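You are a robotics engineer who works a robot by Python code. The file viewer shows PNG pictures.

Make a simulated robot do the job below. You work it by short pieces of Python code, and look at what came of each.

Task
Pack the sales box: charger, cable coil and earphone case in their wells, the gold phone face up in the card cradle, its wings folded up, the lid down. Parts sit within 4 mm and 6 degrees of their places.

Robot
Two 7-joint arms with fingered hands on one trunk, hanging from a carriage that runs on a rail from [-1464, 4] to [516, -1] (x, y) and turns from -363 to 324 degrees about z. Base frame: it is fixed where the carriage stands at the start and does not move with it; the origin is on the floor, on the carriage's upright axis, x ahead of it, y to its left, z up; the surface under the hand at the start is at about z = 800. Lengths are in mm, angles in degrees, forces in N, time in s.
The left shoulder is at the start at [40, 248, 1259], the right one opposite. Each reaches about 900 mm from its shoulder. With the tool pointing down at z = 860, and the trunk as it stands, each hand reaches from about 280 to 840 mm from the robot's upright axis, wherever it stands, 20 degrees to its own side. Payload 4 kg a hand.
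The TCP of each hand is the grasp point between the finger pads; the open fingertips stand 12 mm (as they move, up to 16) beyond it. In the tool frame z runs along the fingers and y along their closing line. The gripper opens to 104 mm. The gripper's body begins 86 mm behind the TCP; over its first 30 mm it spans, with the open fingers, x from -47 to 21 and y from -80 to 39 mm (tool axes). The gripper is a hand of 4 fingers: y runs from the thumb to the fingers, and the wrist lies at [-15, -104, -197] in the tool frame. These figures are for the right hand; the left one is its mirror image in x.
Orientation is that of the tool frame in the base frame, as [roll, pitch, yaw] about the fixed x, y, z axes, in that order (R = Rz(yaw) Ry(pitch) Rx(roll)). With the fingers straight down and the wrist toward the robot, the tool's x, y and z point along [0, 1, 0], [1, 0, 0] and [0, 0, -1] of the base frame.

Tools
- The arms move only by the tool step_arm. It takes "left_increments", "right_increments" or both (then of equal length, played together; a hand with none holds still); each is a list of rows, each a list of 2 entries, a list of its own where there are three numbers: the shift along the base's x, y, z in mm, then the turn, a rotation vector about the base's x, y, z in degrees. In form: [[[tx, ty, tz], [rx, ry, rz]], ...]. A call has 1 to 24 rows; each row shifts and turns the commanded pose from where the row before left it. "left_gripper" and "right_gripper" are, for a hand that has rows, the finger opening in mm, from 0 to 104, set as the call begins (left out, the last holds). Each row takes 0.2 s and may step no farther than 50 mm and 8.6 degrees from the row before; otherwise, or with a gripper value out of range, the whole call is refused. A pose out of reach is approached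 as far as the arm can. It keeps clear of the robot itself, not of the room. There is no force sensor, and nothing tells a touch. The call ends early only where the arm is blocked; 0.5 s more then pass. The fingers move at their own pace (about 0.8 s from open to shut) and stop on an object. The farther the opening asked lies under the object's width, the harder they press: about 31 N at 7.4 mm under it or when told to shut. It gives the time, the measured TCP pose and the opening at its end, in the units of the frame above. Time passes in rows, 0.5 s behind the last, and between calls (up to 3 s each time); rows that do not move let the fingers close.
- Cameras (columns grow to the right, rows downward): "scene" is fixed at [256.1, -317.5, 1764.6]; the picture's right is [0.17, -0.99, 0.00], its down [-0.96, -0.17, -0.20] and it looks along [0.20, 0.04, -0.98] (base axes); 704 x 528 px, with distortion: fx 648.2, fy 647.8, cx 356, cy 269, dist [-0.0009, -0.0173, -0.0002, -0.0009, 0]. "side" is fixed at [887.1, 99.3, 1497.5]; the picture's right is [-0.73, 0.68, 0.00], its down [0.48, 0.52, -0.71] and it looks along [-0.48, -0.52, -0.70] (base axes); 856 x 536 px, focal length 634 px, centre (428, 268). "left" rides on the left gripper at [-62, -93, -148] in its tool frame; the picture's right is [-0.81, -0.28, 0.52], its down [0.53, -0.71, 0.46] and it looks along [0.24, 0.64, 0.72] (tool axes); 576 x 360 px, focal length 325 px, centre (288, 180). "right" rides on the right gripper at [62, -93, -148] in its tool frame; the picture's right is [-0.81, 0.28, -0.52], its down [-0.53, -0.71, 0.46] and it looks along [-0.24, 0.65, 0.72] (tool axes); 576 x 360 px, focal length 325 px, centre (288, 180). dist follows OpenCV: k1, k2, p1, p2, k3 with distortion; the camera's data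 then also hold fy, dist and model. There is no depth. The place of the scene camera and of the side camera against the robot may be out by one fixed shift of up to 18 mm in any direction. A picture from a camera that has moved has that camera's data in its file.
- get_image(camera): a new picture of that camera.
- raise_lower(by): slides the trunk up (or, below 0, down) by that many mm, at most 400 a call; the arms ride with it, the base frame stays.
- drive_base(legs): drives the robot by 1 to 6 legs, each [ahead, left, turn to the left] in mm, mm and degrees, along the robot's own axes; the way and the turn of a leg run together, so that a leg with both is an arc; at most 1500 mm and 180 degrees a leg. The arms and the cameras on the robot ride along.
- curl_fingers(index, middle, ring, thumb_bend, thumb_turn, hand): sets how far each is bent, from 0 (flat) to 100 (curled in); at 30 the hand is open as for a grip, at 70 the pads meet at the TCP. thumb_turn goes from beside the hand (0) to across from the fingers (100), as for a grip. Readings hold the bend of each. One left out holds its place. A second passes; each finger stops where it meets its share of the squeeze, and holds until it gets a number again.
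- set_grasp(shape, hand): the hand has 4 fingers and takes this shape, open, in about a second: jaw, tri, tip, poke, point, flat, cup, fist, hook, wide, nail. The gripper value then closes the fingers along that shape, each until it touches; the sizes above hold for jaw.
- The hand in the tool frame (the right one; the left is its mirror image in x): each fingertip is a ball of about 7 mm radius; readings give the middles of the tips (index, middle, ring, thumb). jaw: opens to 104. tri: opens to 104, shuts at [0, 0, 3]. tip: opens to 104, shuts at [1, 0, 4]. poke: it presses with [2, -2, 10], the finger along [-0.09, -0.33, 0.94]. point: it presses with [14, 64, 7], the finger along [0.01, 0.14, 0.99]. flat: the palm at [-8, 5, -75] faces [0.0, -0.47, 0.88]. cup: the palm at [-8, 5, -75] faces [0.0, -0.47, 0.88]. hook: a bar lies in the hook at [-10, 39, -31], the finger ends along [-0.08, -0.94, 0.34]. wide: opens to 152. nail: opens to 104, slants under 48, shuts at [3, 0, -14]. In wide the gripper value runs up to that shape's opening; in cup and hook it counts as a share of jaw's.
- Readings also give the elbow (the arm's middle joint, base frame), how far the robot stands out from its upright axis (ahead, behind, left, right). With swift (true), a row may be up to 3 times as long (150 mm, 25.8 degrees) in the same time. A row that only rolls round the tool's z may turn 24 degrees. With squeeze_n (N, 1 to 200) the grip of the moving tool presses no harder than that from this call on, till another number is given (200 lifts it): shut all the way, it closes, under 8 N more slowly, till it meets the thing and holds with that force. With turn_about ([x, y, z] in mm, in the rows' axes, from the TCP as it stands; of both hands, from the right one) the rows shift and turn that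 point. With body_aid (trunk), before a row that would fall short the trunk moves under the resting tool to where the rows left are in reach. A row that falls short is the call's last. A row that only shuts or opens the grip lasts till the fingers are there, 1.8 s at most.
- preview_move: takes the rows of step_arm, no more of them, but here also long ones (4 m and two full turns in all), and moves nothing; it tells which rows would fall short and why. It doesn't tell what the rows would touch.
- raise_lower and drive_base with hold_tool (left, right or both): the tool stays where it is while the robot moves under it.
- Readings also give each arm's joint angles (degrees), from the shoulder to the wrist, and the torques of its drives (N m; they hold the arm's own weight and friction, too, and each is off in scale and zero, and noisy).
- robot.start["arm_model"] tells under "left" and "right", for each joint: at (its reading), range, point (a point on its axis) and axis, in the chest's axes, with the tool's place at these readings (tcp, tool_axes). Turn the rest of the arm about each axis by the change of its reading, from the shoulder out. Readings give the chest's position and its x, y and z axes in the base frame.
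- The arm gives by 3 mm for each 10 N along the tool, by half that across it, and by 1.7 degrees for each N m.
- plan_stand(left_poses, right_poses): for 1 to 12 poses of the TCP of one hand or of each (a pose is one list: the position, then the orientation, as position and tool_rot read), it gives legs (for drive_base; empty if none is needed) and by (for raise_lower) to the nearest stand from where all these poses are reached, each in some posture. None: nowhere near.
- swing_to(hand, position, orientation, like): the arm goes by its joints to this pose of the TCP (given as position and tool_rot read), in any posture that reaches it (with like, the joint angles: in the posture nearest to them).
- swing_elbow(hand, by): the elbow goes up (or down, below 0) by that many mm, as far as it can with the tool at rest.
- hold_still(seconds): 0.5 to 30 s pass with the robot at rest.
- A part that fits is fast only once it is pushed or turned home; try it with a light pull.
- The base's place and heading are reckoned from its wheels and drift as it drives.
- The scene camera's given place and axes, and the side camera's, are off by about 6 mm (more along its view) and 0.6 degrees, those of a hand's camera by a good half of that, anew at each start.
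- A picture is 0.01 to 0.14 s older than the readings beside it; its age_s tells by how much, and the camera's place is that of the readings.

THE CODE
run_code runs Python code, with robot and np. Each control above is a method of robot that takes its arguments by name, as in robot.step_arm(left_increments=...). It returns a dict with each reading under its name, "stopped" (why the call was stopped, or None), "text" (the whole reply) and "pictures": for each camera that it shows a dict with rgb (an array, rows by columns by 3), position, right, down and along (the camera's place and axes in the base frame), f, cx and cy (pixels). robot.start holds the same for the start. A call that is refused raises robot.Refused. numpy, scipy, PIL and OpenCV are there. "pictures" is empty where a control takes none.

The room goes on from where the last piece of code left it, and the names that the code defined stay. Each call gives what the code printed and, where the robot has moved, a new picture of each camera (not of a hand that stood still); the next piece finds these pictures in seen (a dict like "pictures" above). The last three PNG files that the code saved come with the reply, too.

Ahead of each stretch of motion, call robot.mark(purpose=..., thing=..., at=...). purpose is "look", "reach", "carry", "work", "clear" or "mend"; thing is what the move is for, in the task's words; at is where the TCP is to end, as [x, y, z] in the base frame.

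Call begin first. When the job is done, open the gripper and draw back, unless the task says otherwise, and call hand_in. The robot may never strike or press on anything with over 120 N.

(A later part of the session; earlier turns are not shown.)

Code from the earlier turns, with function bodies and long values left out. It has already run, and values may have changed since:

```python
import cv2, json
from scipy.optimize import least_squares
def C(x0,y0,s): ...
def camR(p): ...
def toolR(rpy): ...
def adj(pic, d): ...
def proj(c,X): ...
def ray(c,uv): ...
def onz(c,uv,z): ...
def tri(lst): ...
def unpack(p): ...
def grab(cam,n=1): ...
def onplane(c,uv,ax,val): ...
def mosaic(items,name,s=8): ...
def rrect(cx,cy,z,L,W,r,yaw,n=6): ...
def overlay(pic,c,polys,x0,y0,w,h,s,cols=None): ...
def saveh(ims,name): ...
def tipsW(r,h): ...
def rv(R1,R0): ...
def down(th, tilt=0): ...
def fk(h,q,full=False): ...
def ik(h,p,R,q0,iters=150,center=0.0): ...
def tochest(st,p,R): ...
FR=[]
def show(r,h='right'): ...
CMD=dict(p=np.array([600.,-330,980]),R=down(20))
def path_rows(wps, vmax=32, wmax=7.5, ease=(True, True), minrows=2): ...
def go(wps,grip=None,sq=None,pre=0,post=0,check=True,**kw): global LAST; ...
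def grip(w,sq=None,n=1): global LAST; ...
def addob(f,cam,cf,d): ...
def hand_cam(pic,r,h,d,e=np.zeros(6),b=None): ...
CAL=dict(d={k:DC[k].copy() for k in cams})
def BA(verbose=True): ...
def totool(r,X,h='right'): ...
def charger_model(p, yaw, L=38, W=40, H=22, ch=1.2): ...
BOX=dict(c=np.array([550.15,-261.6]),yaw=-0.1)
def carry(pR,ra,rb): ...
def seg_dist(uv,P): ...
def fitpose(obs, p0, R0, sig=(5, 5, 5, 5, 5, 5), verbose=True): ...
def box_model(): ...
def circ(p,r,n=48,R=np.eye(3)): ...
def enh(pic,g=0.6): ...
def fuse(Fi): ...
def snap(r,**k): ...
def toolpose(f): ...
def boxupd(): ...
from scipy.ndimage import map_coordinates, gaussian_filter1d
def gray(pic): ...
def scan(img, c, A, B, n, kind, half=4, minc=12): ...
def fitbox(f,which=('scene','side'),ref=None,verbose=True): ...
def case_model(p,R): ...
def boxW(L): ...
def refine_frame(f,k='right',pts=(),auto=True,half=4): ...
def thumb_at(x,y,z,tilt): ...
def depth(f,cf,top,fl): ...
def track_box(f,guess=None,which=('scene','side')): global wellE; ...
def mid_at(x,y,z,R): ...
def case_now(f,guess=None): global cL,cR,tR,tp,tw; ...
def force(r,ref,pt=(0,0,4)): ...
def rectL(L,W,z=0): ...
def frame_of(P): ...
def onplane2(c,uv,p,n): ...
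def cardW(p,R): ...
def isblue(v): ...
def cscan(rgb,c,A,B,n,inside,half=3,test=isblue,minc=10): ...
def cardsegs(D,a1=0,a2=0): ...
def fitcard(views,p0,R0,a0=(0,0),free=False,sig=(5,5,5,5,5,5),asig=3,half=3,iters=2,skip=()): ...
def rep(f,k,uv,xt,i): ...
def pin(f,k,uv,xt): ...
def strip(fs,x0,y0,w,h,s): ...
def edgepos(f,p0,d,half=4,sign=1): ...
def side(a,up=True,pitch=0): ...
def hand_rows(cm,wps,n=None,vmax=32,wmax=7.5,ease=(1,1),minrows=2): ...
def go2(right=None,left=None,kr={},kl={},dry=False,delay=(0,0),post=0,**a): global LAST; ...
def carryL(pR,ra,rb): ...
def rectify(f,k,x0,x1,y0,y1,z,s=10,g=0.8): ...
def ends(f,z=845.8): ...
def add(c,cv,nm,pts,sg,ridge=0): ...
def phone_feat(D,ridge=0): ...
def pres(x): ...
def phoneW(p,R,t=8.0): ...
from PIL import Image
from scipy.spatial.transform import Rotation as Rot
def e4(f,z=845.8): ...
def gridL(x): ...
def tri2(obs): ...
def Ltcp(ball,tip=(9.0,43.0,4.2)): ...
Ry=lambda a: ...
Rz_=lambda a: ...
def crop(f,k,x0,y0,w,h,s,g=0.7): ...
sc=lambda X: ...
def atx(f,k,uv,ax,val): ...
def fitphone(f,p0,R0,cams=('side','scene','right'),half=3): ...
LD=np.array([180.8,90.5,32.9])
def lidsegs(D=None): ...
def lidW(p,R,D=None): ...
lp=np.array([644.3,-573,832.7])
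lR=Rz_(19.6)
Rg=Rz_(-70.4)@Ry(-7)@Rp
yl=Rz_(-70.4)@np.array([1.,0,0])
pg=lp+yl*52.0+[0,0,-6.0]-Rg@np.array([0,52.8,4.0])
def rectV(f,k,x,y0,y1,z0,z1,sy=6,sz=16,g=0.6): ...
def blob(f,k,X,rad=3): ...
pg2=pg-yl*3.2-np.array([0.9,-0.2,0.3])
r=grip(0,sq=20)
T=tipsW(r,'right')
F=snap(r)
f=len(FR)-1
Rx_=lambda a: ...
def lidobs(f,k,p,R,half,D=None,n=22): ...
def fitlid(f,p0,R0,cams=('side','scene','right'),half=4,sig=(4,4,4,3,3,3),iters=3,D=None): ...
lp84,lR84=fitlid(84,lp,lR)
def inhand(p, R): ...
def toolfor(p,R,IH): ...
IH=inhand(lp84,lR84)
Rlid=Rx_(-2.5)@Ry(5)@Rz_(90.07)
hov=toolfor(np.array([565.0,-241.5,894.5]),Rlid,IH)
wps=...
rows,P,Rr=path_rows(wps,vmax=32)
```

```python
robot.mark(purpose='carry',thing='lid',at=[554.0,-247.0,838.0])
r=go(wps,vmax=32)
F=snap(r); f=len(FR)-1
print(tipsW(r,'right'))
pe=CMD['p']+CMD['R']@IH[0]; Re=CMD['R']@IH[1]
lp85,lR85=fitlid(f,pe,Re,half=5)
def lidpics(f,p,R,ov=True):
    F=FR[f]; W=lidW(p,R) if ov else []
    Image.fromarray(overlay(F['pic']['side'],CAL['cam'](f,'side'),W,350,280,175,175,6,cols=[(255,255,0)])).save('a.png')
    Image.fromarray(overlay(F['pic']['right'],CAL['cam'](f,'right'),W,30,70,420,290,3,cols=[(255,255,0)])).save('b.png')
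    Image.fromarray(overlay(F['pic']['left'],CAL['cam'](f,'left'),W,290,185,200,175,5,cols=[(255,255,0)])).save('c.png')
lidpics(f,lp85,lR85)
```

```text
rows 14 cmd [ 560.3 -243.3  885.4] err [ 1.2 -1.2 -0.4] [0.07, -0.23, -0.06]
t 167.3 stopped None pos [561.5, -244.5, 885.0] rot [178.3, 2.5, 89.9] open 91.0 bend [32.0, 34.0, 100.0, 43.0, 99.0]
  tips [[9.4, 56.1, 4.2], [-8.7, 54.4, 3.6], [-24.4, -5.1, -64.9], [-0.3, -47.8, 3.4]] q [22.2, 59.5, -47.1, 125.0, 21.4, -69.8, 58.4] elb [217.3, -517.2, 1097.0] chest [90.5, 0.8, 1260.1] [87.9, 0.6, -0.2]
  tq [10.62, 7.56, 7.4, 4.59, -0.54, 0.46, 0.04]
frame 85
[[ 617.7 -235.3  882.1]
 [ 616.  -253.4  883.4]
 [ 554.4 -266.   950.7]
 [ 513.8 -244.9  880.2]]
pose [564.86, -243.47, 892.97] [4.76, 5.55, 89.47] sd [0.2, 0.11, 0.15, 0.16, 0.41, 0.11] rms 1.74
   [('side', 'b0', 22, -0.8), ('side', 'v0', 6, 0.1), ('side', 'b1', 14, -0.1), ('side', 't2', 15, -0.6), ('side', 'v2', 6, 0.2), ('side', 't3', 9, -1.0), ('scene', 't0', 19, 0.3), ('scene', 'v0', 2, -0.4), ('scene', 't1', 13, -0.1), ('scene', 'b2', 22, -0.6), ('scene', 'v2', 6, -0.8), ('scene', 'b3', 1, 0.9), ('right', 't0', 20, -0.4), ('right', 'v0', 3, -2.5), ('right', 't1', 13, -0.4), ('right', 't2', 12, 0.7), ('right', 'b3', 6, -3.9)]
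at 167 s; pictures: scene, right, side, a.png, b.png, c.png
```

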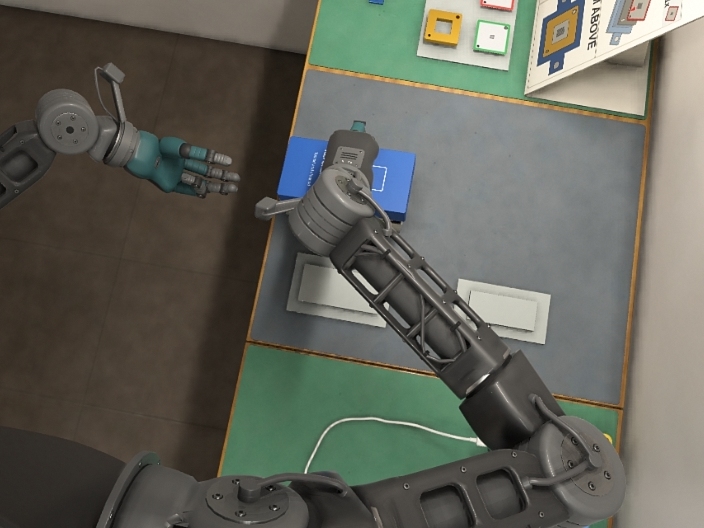

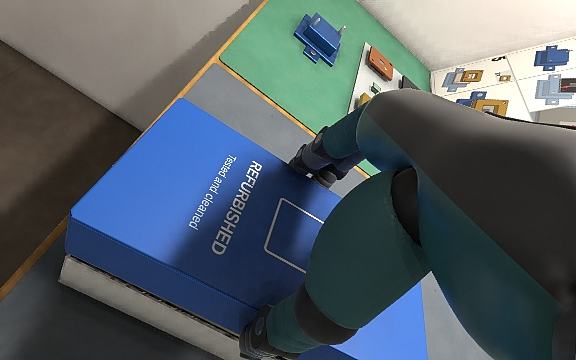

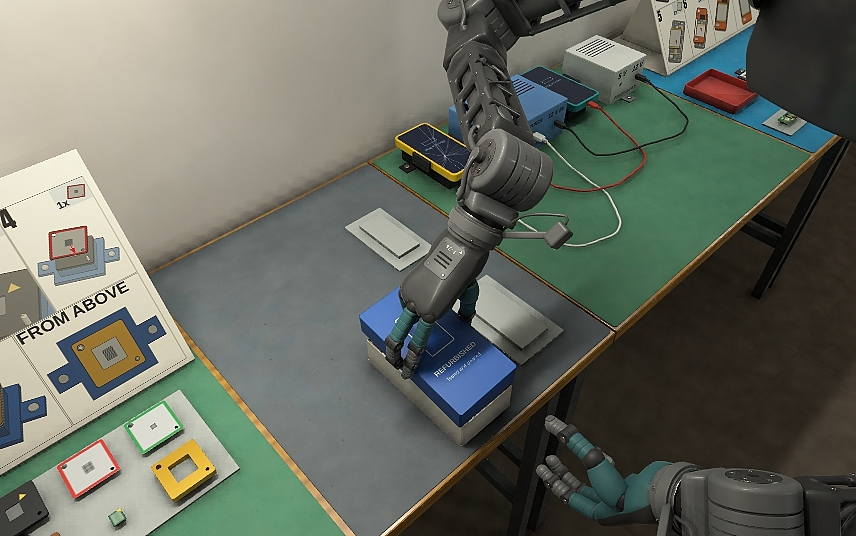

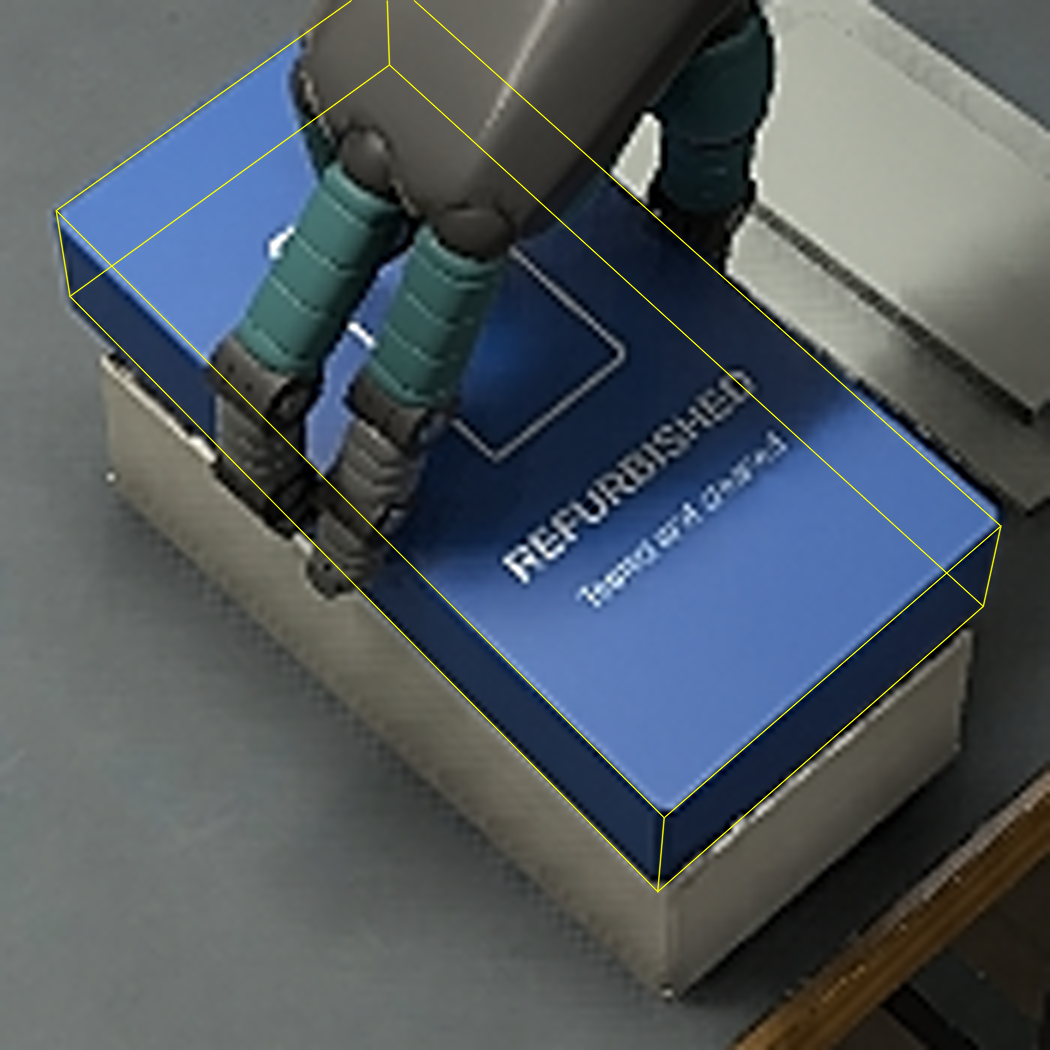

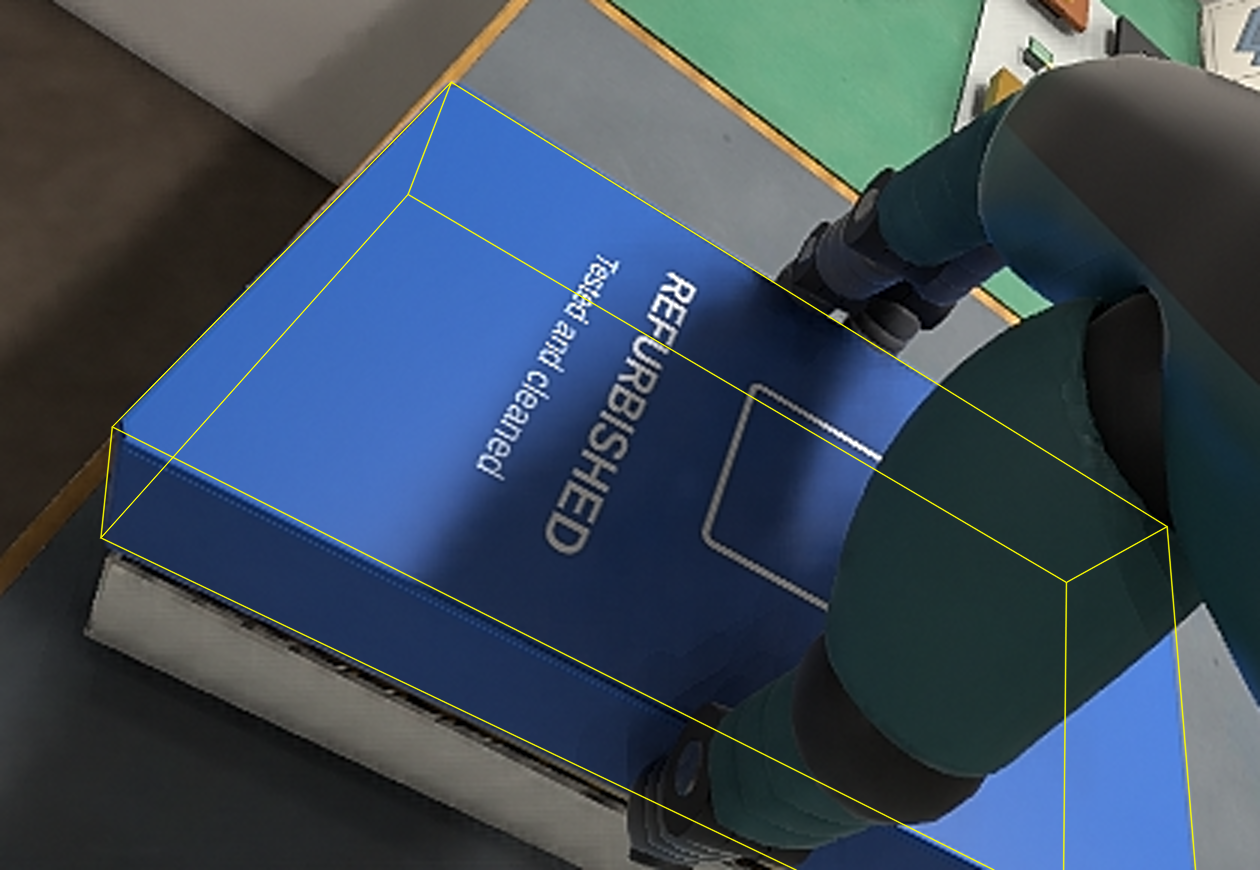

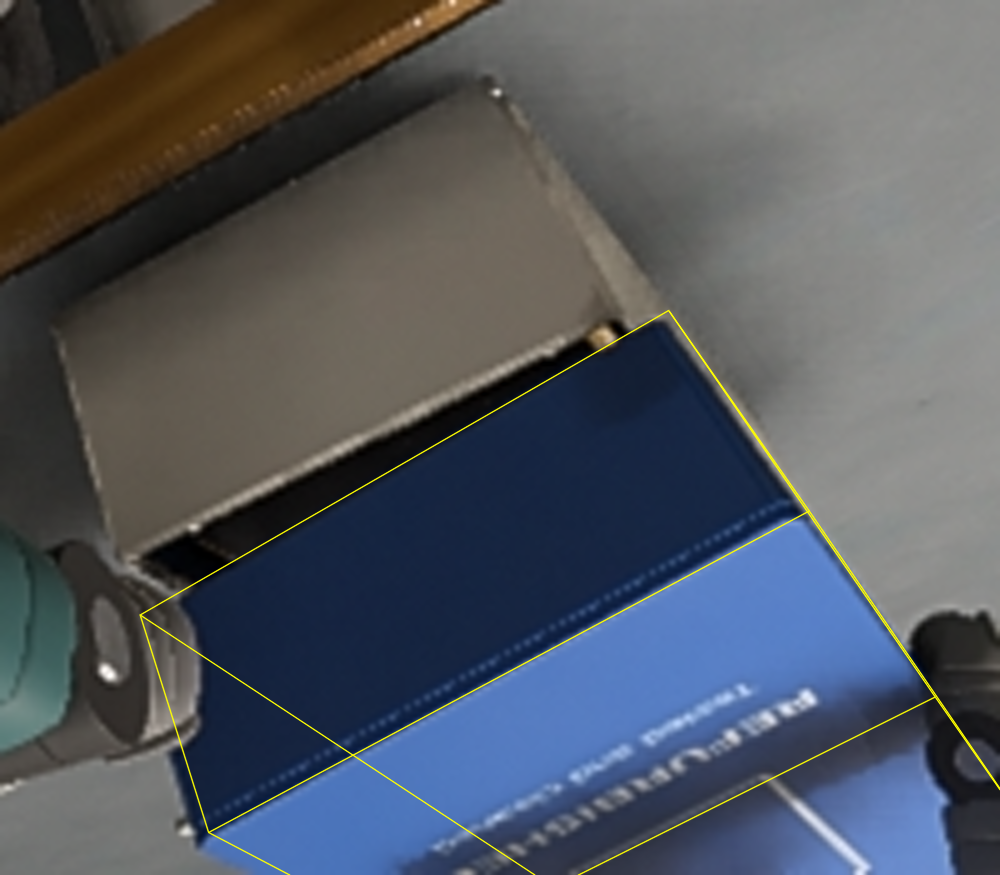

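```python
def ycc(I): return np.stack([I@[.299,.587,.114],I@[-.1687,-.3313,.5],I@[.5,-.4187,-.0813]],-1)
def lidobs(f,k,p,R,half,D=None,n=22):
    c=CAL['cam'](f,k); I=FR[f]['pic'][k]['rgb'].astype(float); S=lidsegs(D); o=R.T@(np.array(c['pos'])-p)
    D=LD if D is None else D
    vis=[o[0]>D[0]/2, o[1]<-D[1]/2, o[0]<-D[0]/2, o[1]>D[1]/2]
    out=[]; bl=lambda v: v[2]>1.45*v[0]+4 and v[2]>1.2*v[1]
    for nm,(A,B) in S.items():
        i=int(nm[1])
        if nm[0]=='b' and not vis[i]: continue
        if nm[0]=='v' and (vis[i]==vis[i-1]): continue
        inner=nm[0]=='t' and vis[i]
        Aw,Bw=R@A+p,R@B+p; Aw,Bw=Aw*.95+Bw*.05,Aw*.05+Bw*.95; ctr=proj(c,[p-R@[0,0,0 if nm[0]=='t' else 16]])[0]
        for t in np.linspace(0,1,n if nm[0]!='v' else 6):
            X=Aw+(Bw-Aw)*t; u=proj(c,[X,X+(Bw-Aw)*1e-3]); d=u[1]-u[0]; d/=np.linalg.norm(d); nn=np.array([-d[1],d[0]]); u=u[0]
            if nn@(ctr-u)>0: nn=-nn
            s=np.arange(-half-4,half+4.01,0.1); pts=u+s[:,None]*nn
            if pts.min()<3 or pts[:,0].max()>I.shape[1]-3 or pts[:,1].max()>I.shape[0]-3: continue
            pr=np.stack([np.mean([map_coordinates(I[...,q],[pts[:,1]+j*d[1]-.5,pts[:,0]+j*d[0]-.5],order=1) for j in(-1.5,-.5,.5,1.5)],0) for q in range(3)],1)
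            G=gaussian_filter1d(ycc(pr),6,order=1,axis=0)*20
            g=-G[:,0] if inner else np.linalg.norm(G*[1,1.5,1],axis=1)*(gaussian_filter1d(ycc(pr)[:,1],12,order=1)<0)
            m=np.abs(s)<=half; j=np.where(m)[0][g[m].argmax()]
            a,b=pr[max(j-28,0)],pr[min(j+28,len(s)-1)]
            if g[j]>10 and abs(s[j])<half-.15 and bl(a) and (bl(b)==inner): out.append((c,np.array([A,B]),u+s[j]*nn,1.0 if k in('right','left') else .5,k,nm))
    return out
def fitlidD(groups,D0,iters=3,half=4):
    # groups: list of (list of (f,k)), p0, R0)
    import collections
    n=len(groups); x=np.zeros(6*n+3)
    def un(x): return [(g[1]+x[6*i:6*i+3],Rot.from_rotvec(np.radians(x[6*i+3:6*i+6])).as_matrix()@g[2]) for i,g in enumerate(groups)],D0+x[-3:]
    for it in range(iters):
        P,D=un(x); ob=[(i,f,)+o for i,g in enumerate(groups) for f,k in g[0] for o in lidobs(f,k,*P[i],(half if it==0 else 2.2)*(2 if k in('right','left') else 1),D)]
        def fn(x):
            P,D=un(x); S=lidsegs(D); ca={}; r=[]
            for i,f,c,_,uv,sg,k,nm in ob:
                if (f,k,nm) not in ca: ca[f,k,nm]=proj(c,np.array(S[nm])@P[i][1].T+P[i][0])
                U=ca[f,k,nm]; d=U[1]-U[0]; d=d/np.linalg.norm(d); e=uv-U[0]; r.append((d[0]*e[1]-d[1]*e[0])/sg)
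            return np.r_[r,x/5]
        s=least_squares(fn,x,loss='cauchy',f_scale=1.5); x=s.x
    P,D=un(x); d=collections.defaultdict(list)
    for o,rr in zip(ob,s.fun): d[o[1],o[6],o[7]].append(rr*o[5])
    for p,R in P: print(p.round(2),Rot.from_matrix(R).as_euler('xyz',degrees=True).round(2))
    print(D.round(2),'sd',np.sqrt(np.diag(np.linalg.inv(s.jac.T@s.jac))).round(2))
    print([(k[0],k[1],k[2],len(v),round(float(np.median(v)),1)) for k,v in d.items()])
    return P,D
np.set_printoptions(precision=2,suppress=True)
P,D=fitlidD([([(82,'side'),(82,'scene'),(83,'right')],lp,lR),([(85,'side'),(85,'scene'),(85,'right')],np.array([565.,-243,893.]),Rx_(-4)@Ry(5)@Rz_(90))],LD.copy())
LDold=LD.copy(); LD=D; lp85,lR85=P[1]; lidpics(85,lp85,lR85)
```

```text
[ 644.81 -573.18  833.  ] [-0.6  -0.18 19.62]
[ 564.71 -243.8   892.83] [ 5.08  4.8  89.81]
[181.42  91.48  33.  ] sd [0.08 0.11 0.14 0.16 0.11 0.08 0.09 0.1  0.12 0.1  0.18 0.08 0.14 0.14 0.24]
[(82, 'side', 't0', 21, -0.2), (82, 'side', 'b0', 22, 0.1), (82, 'side', 't1', 22, -0.1), (82, 'side', 'v1', 6, -0.4), (82, 'side', 't2', 22, -0.2), (82, 'side', 't3', 22, 0.0), (82, 'side', 'b3', 22, 0.3), (82, 'side', 'v3', 6, 0.5), (82, 'scene', 't0', 22, 0.1), (82, 'scene', 'v0', 6, -0.6), (82, 'scene', 't1', 22, 0.0), (82, 'scene', 't2', 19, -0.3), (82, 'scene', 'b2', 5, -0.4), (82, 'scene', 'v2', 5, 0.9), (82, 'scene', 't3', 22, -0.2), (82, 'scene', 'b3', 22, -0.2), (83, 'right', 't0', 22, -0.7), (83, 'right', 'v0', 6, -0.9), (83, 'right', 't1', 15, 0.4), (83, 'right', 't2', 9, 0.5), (83, 'right', 't3', 11, -0.1), (83, 'right', 'b3', 10, 0.2), (85, 'side', 't0', 21, 0.1), (85, 'side', 'b0', 22, -0.6), (85, 'side', 'v0', 5, 0.7), (85, 'side', 't1', 15, -0.2), (85, 'side', 'b1', 15, -0.1), (85, 'side', 't2', 16, 0.0), (85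, 'side', 'v2', 6, -0.5), (85, 'side', 't3', 13, -0.4), (85, 'scene', 't0', 22, -0.2), (85, 'scene', 'v0', 3, -0.8), (85, 'scene', 't1', 13, 0.1), (85, 'scene', 'b2', 22, 1.2), (85, 'scene', 'v2', 6, -0.4), (85, 'scene', 't3', 4, -0.6), (85, 'scene', 'b3', 2, 0.4), (85, 'right', 't0', 22, 0.5), (85, 'right', 'v0', 6, -3.0), (85, 'right', 't1', 14, -0.2), (85, 'right', 't2', 12, -0.3), (85, 'right', 't3', 10, 0.2), (85, 'right', 'b3', 6, -1.3)]
at 167 s; pictures: a.png, b.png, c.png
```

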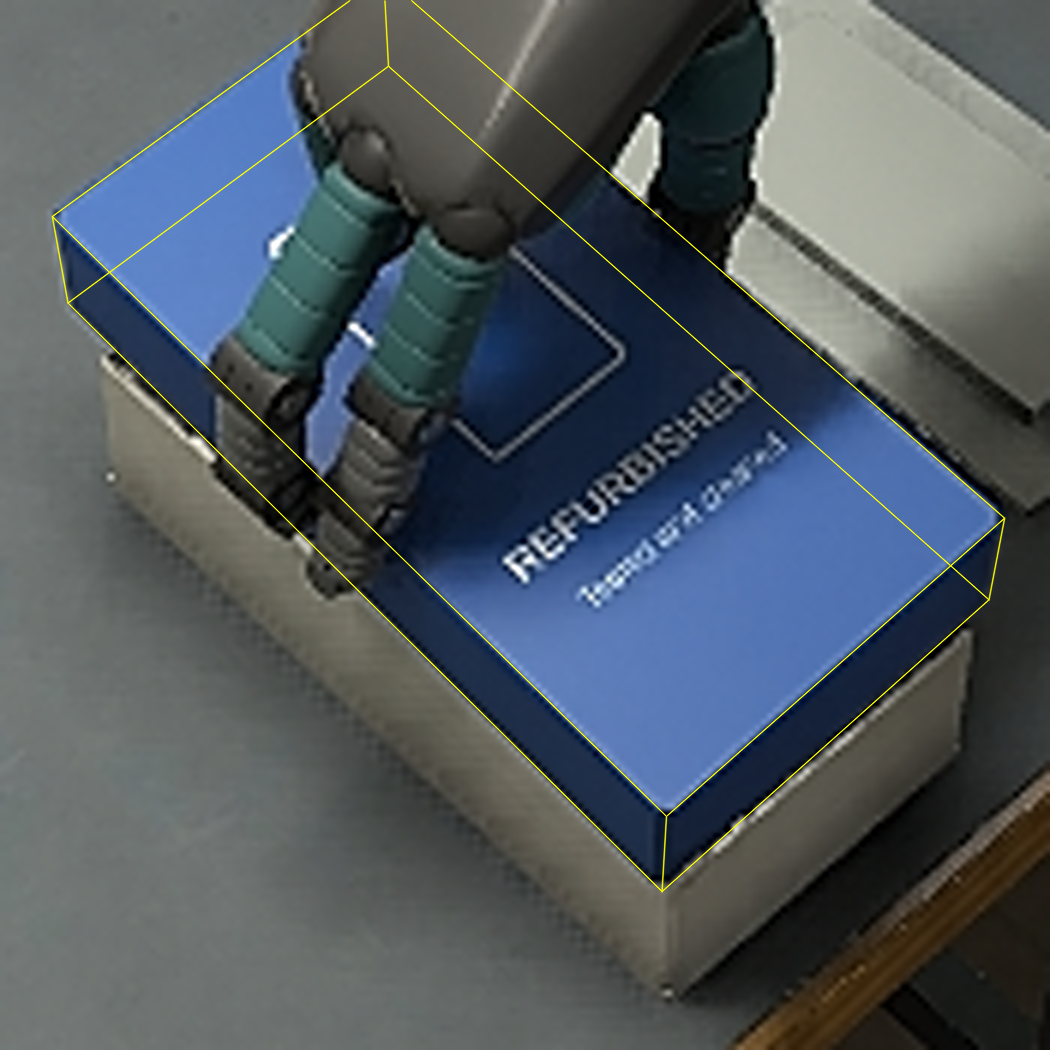

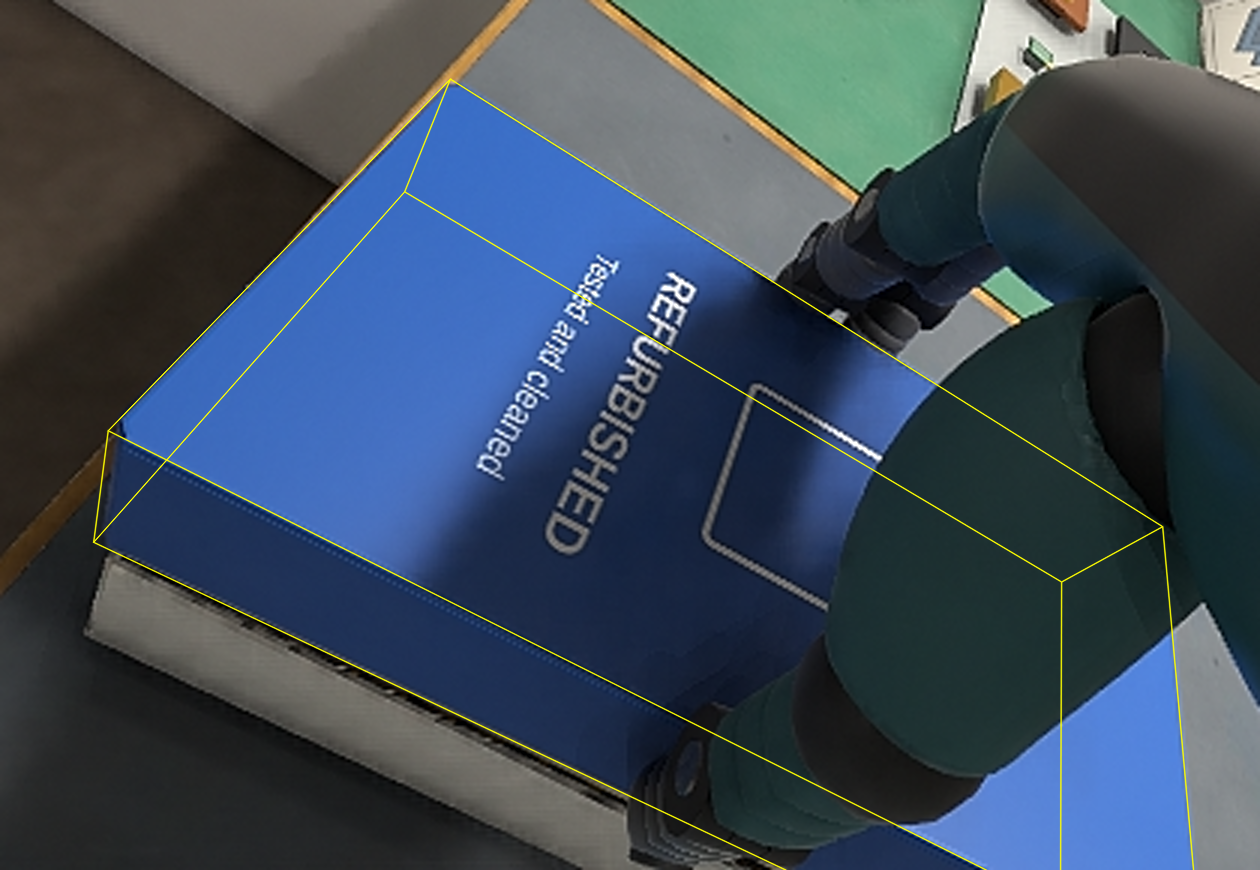

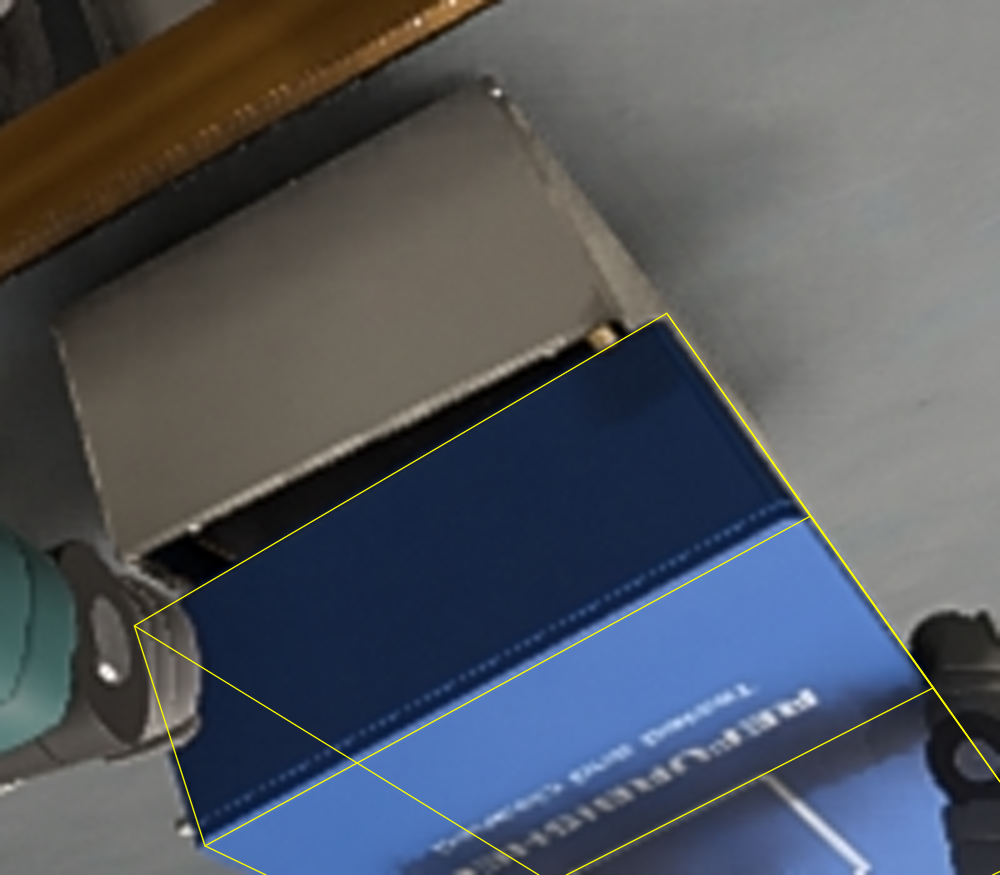

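```python
LD=np.array([181.4,91.5,33.0])
CI={'f+':np.array([88.7,-43.75,-33]),'n+':np.array([88.7,43.75,-33]),'f-':np.array([-88.7,-43.75,-33]),'n-':np.array([-88.7,43.75,-33])}
def boxcorner(k):
    v=np.array([43.1*(1 if k[0]=='f' else -1),88.1*(1 if k[1]=='+' else -1),0]); return Rz_(BOX['yaw'])@v+np.r_[BOX['c'],845.2]
def report(p,R):
    for k,v in CI.items(): print('  ',k,(R@v+p-boxcorner(k)).round(1))
report(lp85,lR85)
im=robot.get_image(camera='right'); a=im['pictures']['right']['rgb']; b=FR[85]['pic']['right']['rgb']
for nm,(x0,y0) in dict(text=(195,165),corner=(165,90),c2=(55,195)).items():
    print(nm,cv2.phaseCorrelate(a[y0:y0+64,x0:x0+64,2].astype(float),b[y0:y0+64,x0:x0+64,2].astype(float)))
IH=inhand(lp85,lR85)
def lidat(off,roll,pitch,yaw=0):
    R=Rx_(-pitch)@Ry(roll)@Rz_(90+BOX['yaw']+yaw); p=boxcorner('f+')+np.array(off)-R@CI['f+']; return p,R
t1=lidat((2.8,2.8,2.0),5,3.8); t2=lidat((2.6,2.6,-5.0),5,3.2); report(*t2)
print(toolfor(*t1,IH)[0]-CMD['p'],toolfor(*t2,IH)[0]-CMD['p'])
```

```text
f+ [ 2.3 -1.5  3.6]
   n+ [ 1.3 -0.4 11.3]
   f- [ 1.5 -2.  18.4]
   n- [ 0.5 -1.  26.2]
text ((0.005118505964134101, -0.0025607757924603902), 0.9869653550275908)
corner ((0.0163398649269908, 0.030664743514726922), 1.0155824533520934)
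c2 ((-0.0028005320017499002, -0.0032341023116515544), 1.0110725778595393)
   f+ [ 2.6  2.6 -5. ]
   n+ [1.6 3.  2.6]
   f- [2.6 1.7 4.9]
   n- [ 1.6  2.1 12.5]
[ 0.87  3.43 -3.15] [  0.67   2.87 -11.05]
at 167 s; pictures: none, as the robot has not moved
```

```python
t1=lidat((3.0,3.2,3.0),5,3.8); t2=lidat((2.8,3.0,-5.0),5,3.2)
r=go([toolfor(*t1,IH),toolfor(*t2,IH)],vmax=3.2)
F=snap(r); f=len(FR)-1
def fitlid(f,p0,R0,cams=('side','scene','right'),half=3,sig=(3,3,3,2,2,2),iters=3):
    import collections
    p,R=p0,R0
    for it in range(iters):
        ob=sum([lidobs(f,k,p,R,(half if it==0 else 2.2)*(2 if k in('right','left') else 1)) for k in cams],[])
        ob=[o for o in ob if o[5][0]!='v']
        p,R=fitpose([o[:4] for o in ob],p0,R0,sig=sig,verbose=it==iters-1)
    d=collections.defaultdict(list)
    for o in ob: d[o[4],o[5]].append(seg_dist(o[2],proj(o[0],o[1]@R.T+p)))
    print('  ',[(k[0],k[1],len(v),round(float(np.median(v)),1)) for k,v in d.items()])
    return p,R
LP={}
LP[f]=fitlid(f,*t2); report(*LP[f])
def boxL():
    c=[boxcorner(k) for k in('f+','f-','n-','n+','f+')]; b=[v-[0,0,45.4] for v in c]
    return [np.array(b)]+[np.array([u,v]) for u,v in zip(c[:4],b[:4])]
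def lidpics(f,p,R,ov=True):
    F=FR[f]; W=boxL() if ov else []
    Image.fromarray(overlay(F['pic']['side'],CAL['cam'](f,'side'),W,350,285,175,175,6,cols=[(255,255,0)])).save('a.png')
    Image.fromarray(overlay(F['pic']['right'],CAL['cam'](f,'right'),[],30,70,420,290,3,cols=[(255,255,0)])).save('b.png')
    Image.fromarray(overlay(F['pic']['left'],CAL['cam'](f,'left'),[],290,185,200,175,5,cols=[(255,255,0)])).save('c.png')
lidpics(f,*LP[f])
```

```text
rows 6 cmd [ 561.19 -240.08  874.31] err [ 0.11 -0.12 -0.21] [0.06, 0.24, 0.06]
t 168.8 stopped None pos [561.3, -240.2, 874.1] rot [178.7, 0.9, 90.3] open 91.4 bend [32.0, 34.0, 100.0, 43.0, 98.0]
  tips [[9.4, 56.1, 4.2], [-10.1, 53.4, 4.5], [-24.4, -5.1, -64.9], [0.0, -47.9, 3.7]] q [21.3, 59.0, -47.2, 123.7, 21.5, -67.3, 58.5] elb [215.6, -513.7, 1096.9] chest [90.6, 0.8, 1260.1] [87.9, 0.5, -0.2]
  tq [10.36, 7.92, 6.82, 4.81, -0.7, 0.48, 0.08]
frame 86
pose [565.39, -239.77, 881.59] [5.37, 4.09, 89.62] sd [0.08, 0.07, 0.1, 0.09, 0.16, 0.07] rms 0.9
   [('side', 't0', 21, 0.2), ('side', 'b0', 22, 0.1), ('side', 't1', 14, -0.4), ('side', 'b1', 16, -0.3), ('side', 't2', 15, -0.1), ('side', 't3', 12, -0.0), ('scene', 't0', 22, -0.2), ('scene', 't1', 13, -0.2), ('scene', 'b2', 22, 0.4), ('scene', 't3', 4, -0.2), ('scene', 'b3', 2, -0.0), ('right', 't0', 22, -0.0), ('right', 't1', 14, -0.2), ('right', 't2', 12, -0.3), ('right', 't3', 11, -0.5), ('right', 'b3', 11, -1.9)]
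   f+ [ 3.   3.  -6.8]
   n+ [2.1 4.2 1.4]
   f- [1.7 2.2 5.9]
   n- [ 0.8  3.5 14. ]
at 169 s; pictures: scene, right, side, a.png, b.png, c.png
```

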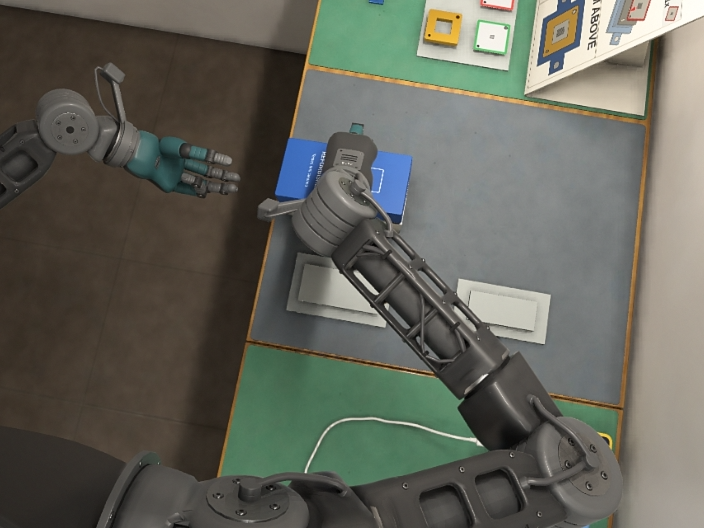

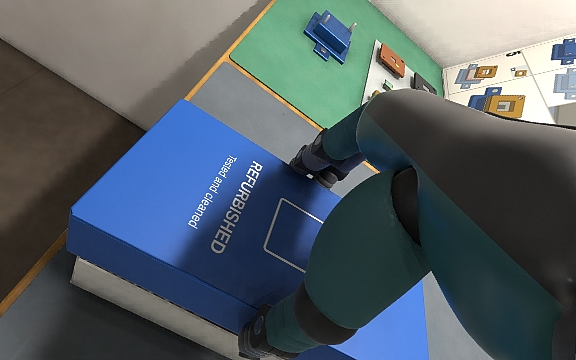

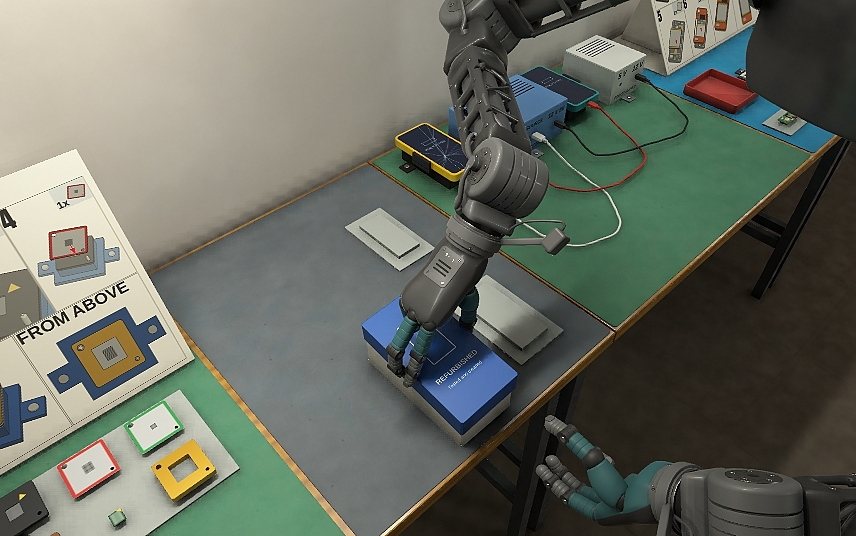

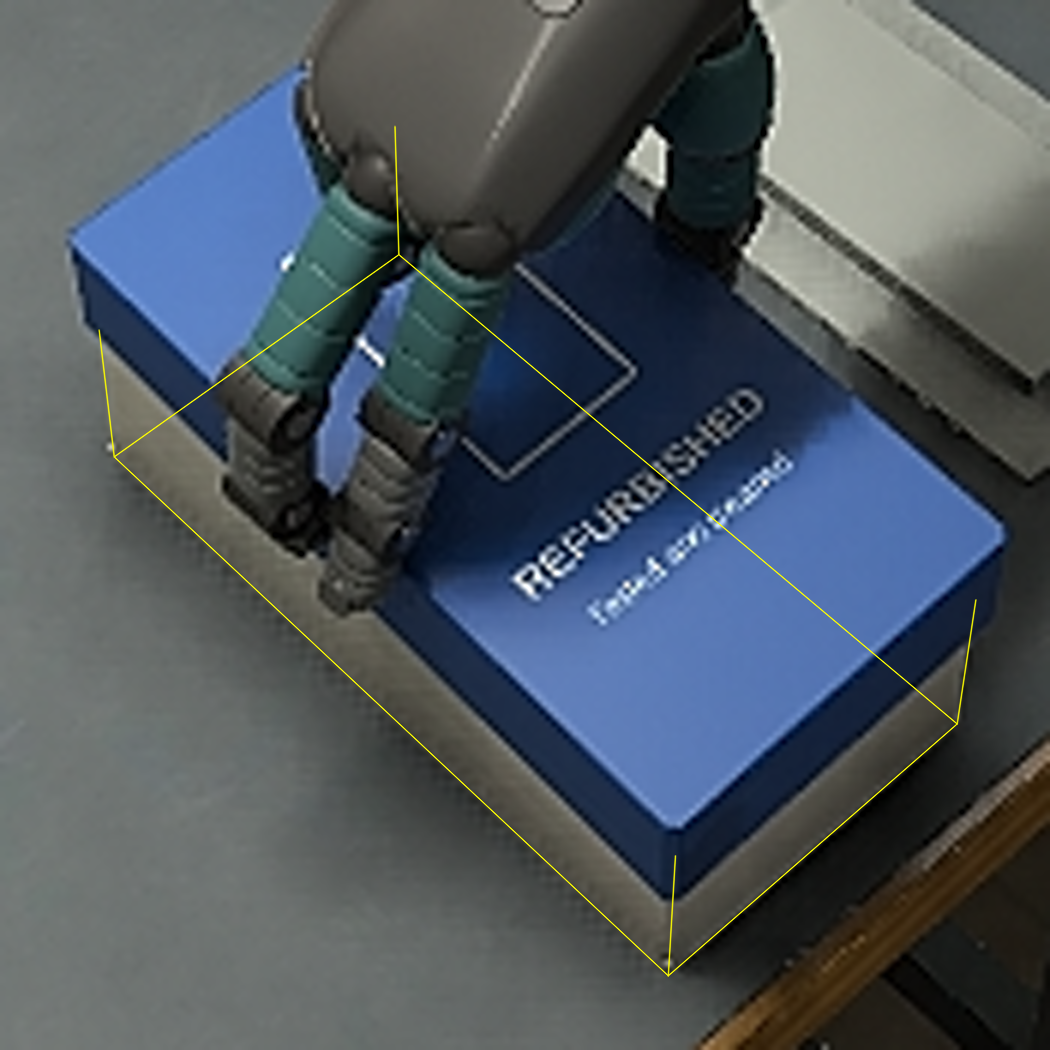

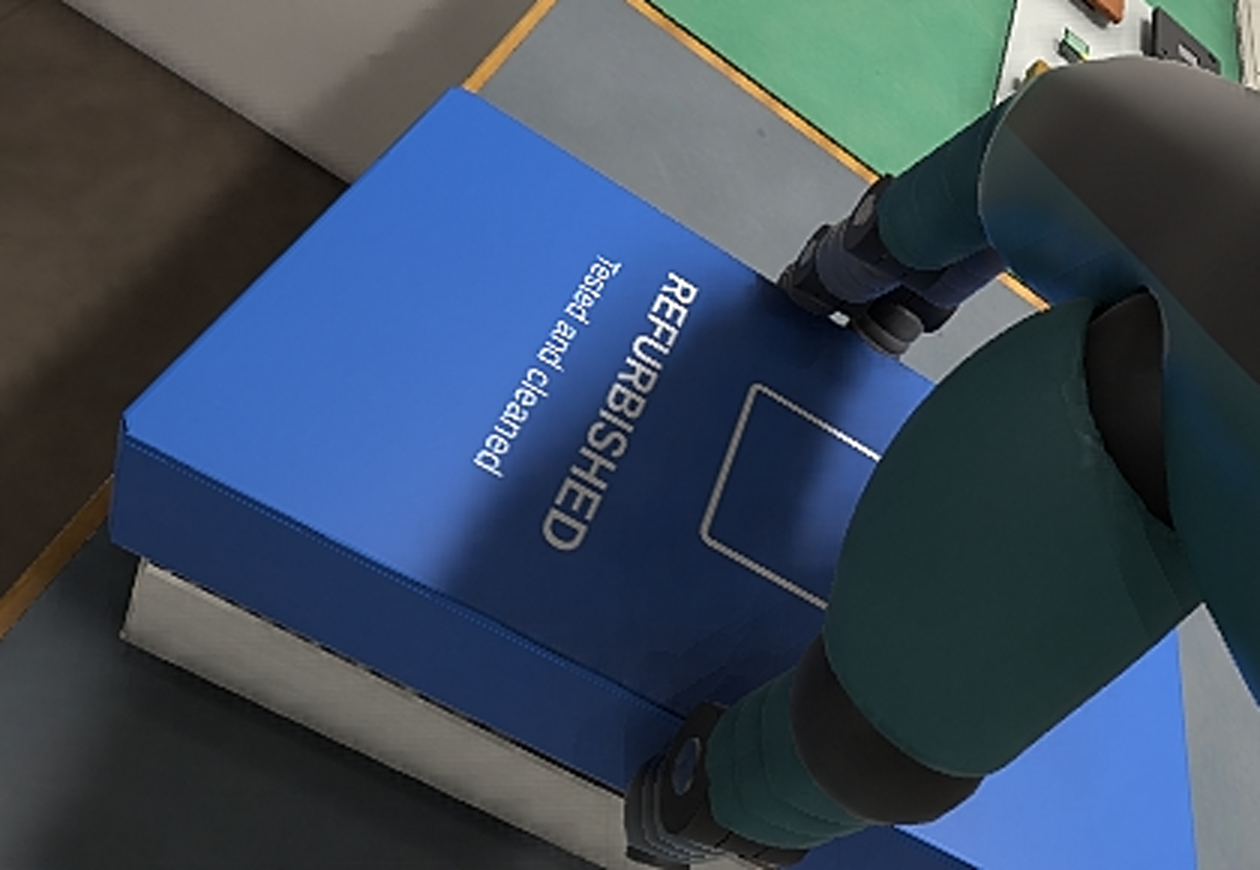

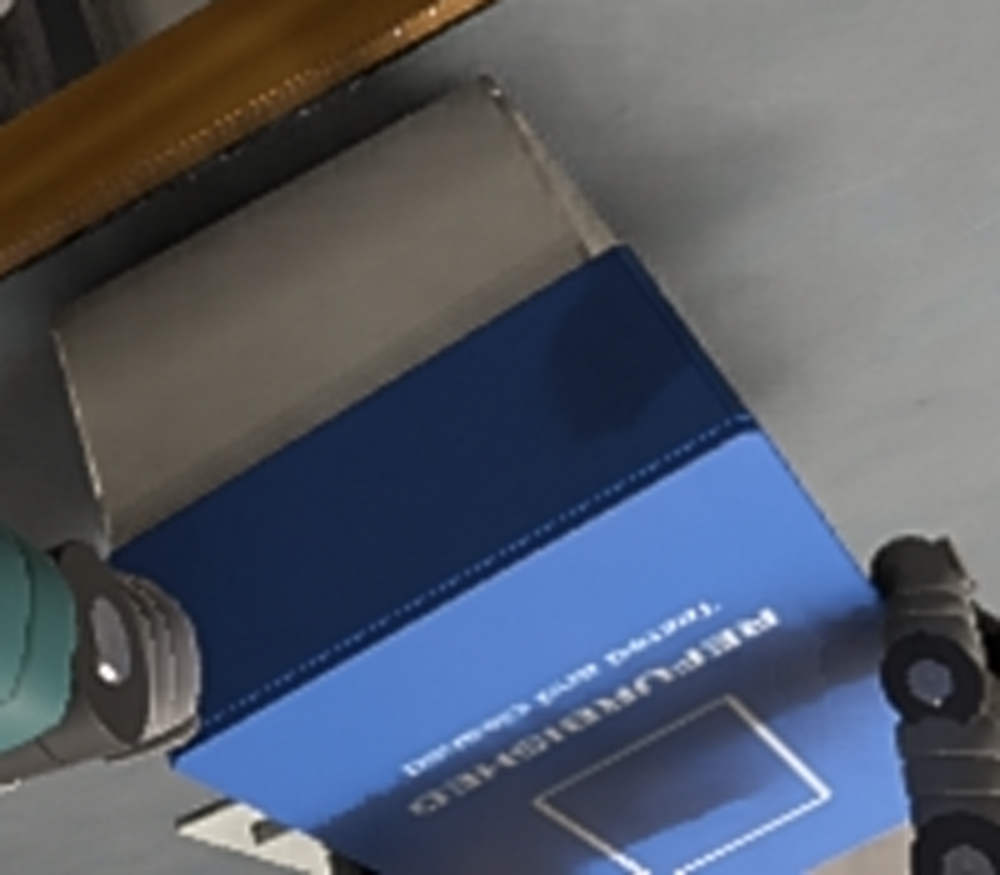

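```python
IH=inhand(*LP[86])
w1=lidat((-2.8,-2.8,-6.0),5.3,3.5)
r=go([toolfor(*w1,IH)],vmax=3.2)
F=snap(r); f=len(FR)-1
LP[f]=fitlid(f,w1[0]+[1.5,1.5,0],w1[1]); report(*LP[f])
# the box's foot against the table, relative to the frame in which its pose is known
def footobs(f,k,half=4):
    c=CAL['cam'](f,k); g=gray(FR[f]['pic'][k]); out={}
    cs={q:boxcorner(q) for q in CI}
    segs={}
    if k in('side','left'):
        segs['end']=(cs['f+']-[0,0,45.4],cs['n+']-[0,0,45.4])
        segs['vn+']=(cs['n+']-[0,0,44],cs['n+']-[0,0,28])
    if k=='side':
        segs['far']=(cs['f+']-[0,0,45.4],cs['f-']-[0,0,45.4]); segs['vf-']=(cs['f-']-[0,0,44],cs['f-']-[0,0,28])
    return segs
def glint(f,k,u,rad=2):
    g=gray(FR[f]['pic'][k]); x0,y0=int(u[0]),int(u[1]); w=g[y0-5:y0+6,x0-5:x0+6]-cv2.GaussianBlur(g,(0,0),2)[y0-5:y0+6,x0-5:x0+6]
    j,i=np.unravel_index(w.argmax(),w.shape); x0,y0=x0-5+i,y0-5+j
    yy,xx=np.mgrid[y0-1:y0+2,x0-1:x0+2]; w=np.clip(g[yy,xx]-np.median(g[y0-3:y0+4,x0-3:x0+4]),0,None)**1.5
    return np.array([((xx+.5)*w).sum(),((yy+.5)*w).sum()])/w.sum()
for ff in (83,85,86,f):
    print(ff,[atx(ff,'side',glint(ff,'side',u),2,801.5).round(1)[:2] for u in((368.5,359.7),(461.3,445.5))], atx(ff,'left',glint(ff,'left',(389,203.4)),2,801.5).round(1)[:2])
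lidpics(f,*LP[f])
```

```text
rows 5 cmd [ 555.98 -246.55  874.15] err [ 1.22 -0.25  0.65] [-0.03, -0.19, 0.12]
t 170.0 stopped None pos [557.2, -246.8, 874.8] rot [178.2, 0.4, 90.8] open 91.4 bend [32.0, 34.0, 100.0, 43.0, 98.0]
  tips [[9.4, 57.3, 3.6], [-8.9, 54.2, 4.2], [-24.4, -5.1, -64.9], [1.4, -48.1, 3.6]] q [20.0, 61.2, -46.6, 124.6, 21.9, -64.9, 59.0] elb [211.7, -518.4, 1102.2] chest [90.7, 1.0, 1260.1] [87.9, 0.6, -0.2]
  tq [9.5, 8.97, 7.08, 4.78, -0.62, 0.08, 0.02]
frame 87
pose [561.72, -245.13, 881.73] [4.72, 2.29, 89.73] sd [0.08, 0.07, 0.11, 0.09, 0.16, 0.07] rms 0.9
   [('side', 't0', 21, -0.0), ('side', 'b0', 22, -0.1), ('side', 't1', 12, -0.2), ('side', 'b1', 16, -0.1), ('side', 't2', 15, -0.0), ('side', 't3', 10, -0.3), ('scene', 't0', 16, -0.6), ('scene', 't1', 13, -0.2), ('scene', 'b2', 22, 0.5), ('scene', 't3', 5, -0.4), ('scene', 'b3', 3, 0.1), ('right', 't0', 22, 1.1), ('right', 't1', 14, -0.2), ('right', 't2', 12, -0.5), ('right', 't3', 11, -0.2), ('right', 'b3', 11, -0.0)]
   f+ [-0.4 -1.  -3.5]
   n+ [-1.4 -0.2  3.7]
   f- [-1.4 -2.1  3.6]
   n- [-2.4 -1.3 10.8]
83 [array([ 603.1, -334.7]), array([ 602.3, -158.5])] [ 601.7 -159.8]
85 [array([ 603.1, -334.7]), array([ 602.2, -158.4])] [ 601.7 -159.8]
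86 [array([ 603.1, -334.7]), array([ 602.1, -158.4])] [ 601.8 -159.7]
87 [array([ 603. , -334.7]), array([ 602.1, -158.4])] [ 601.6 -160.5]
at 170 s; pictures: scene, right, side, a.png, b.png, c.png
```

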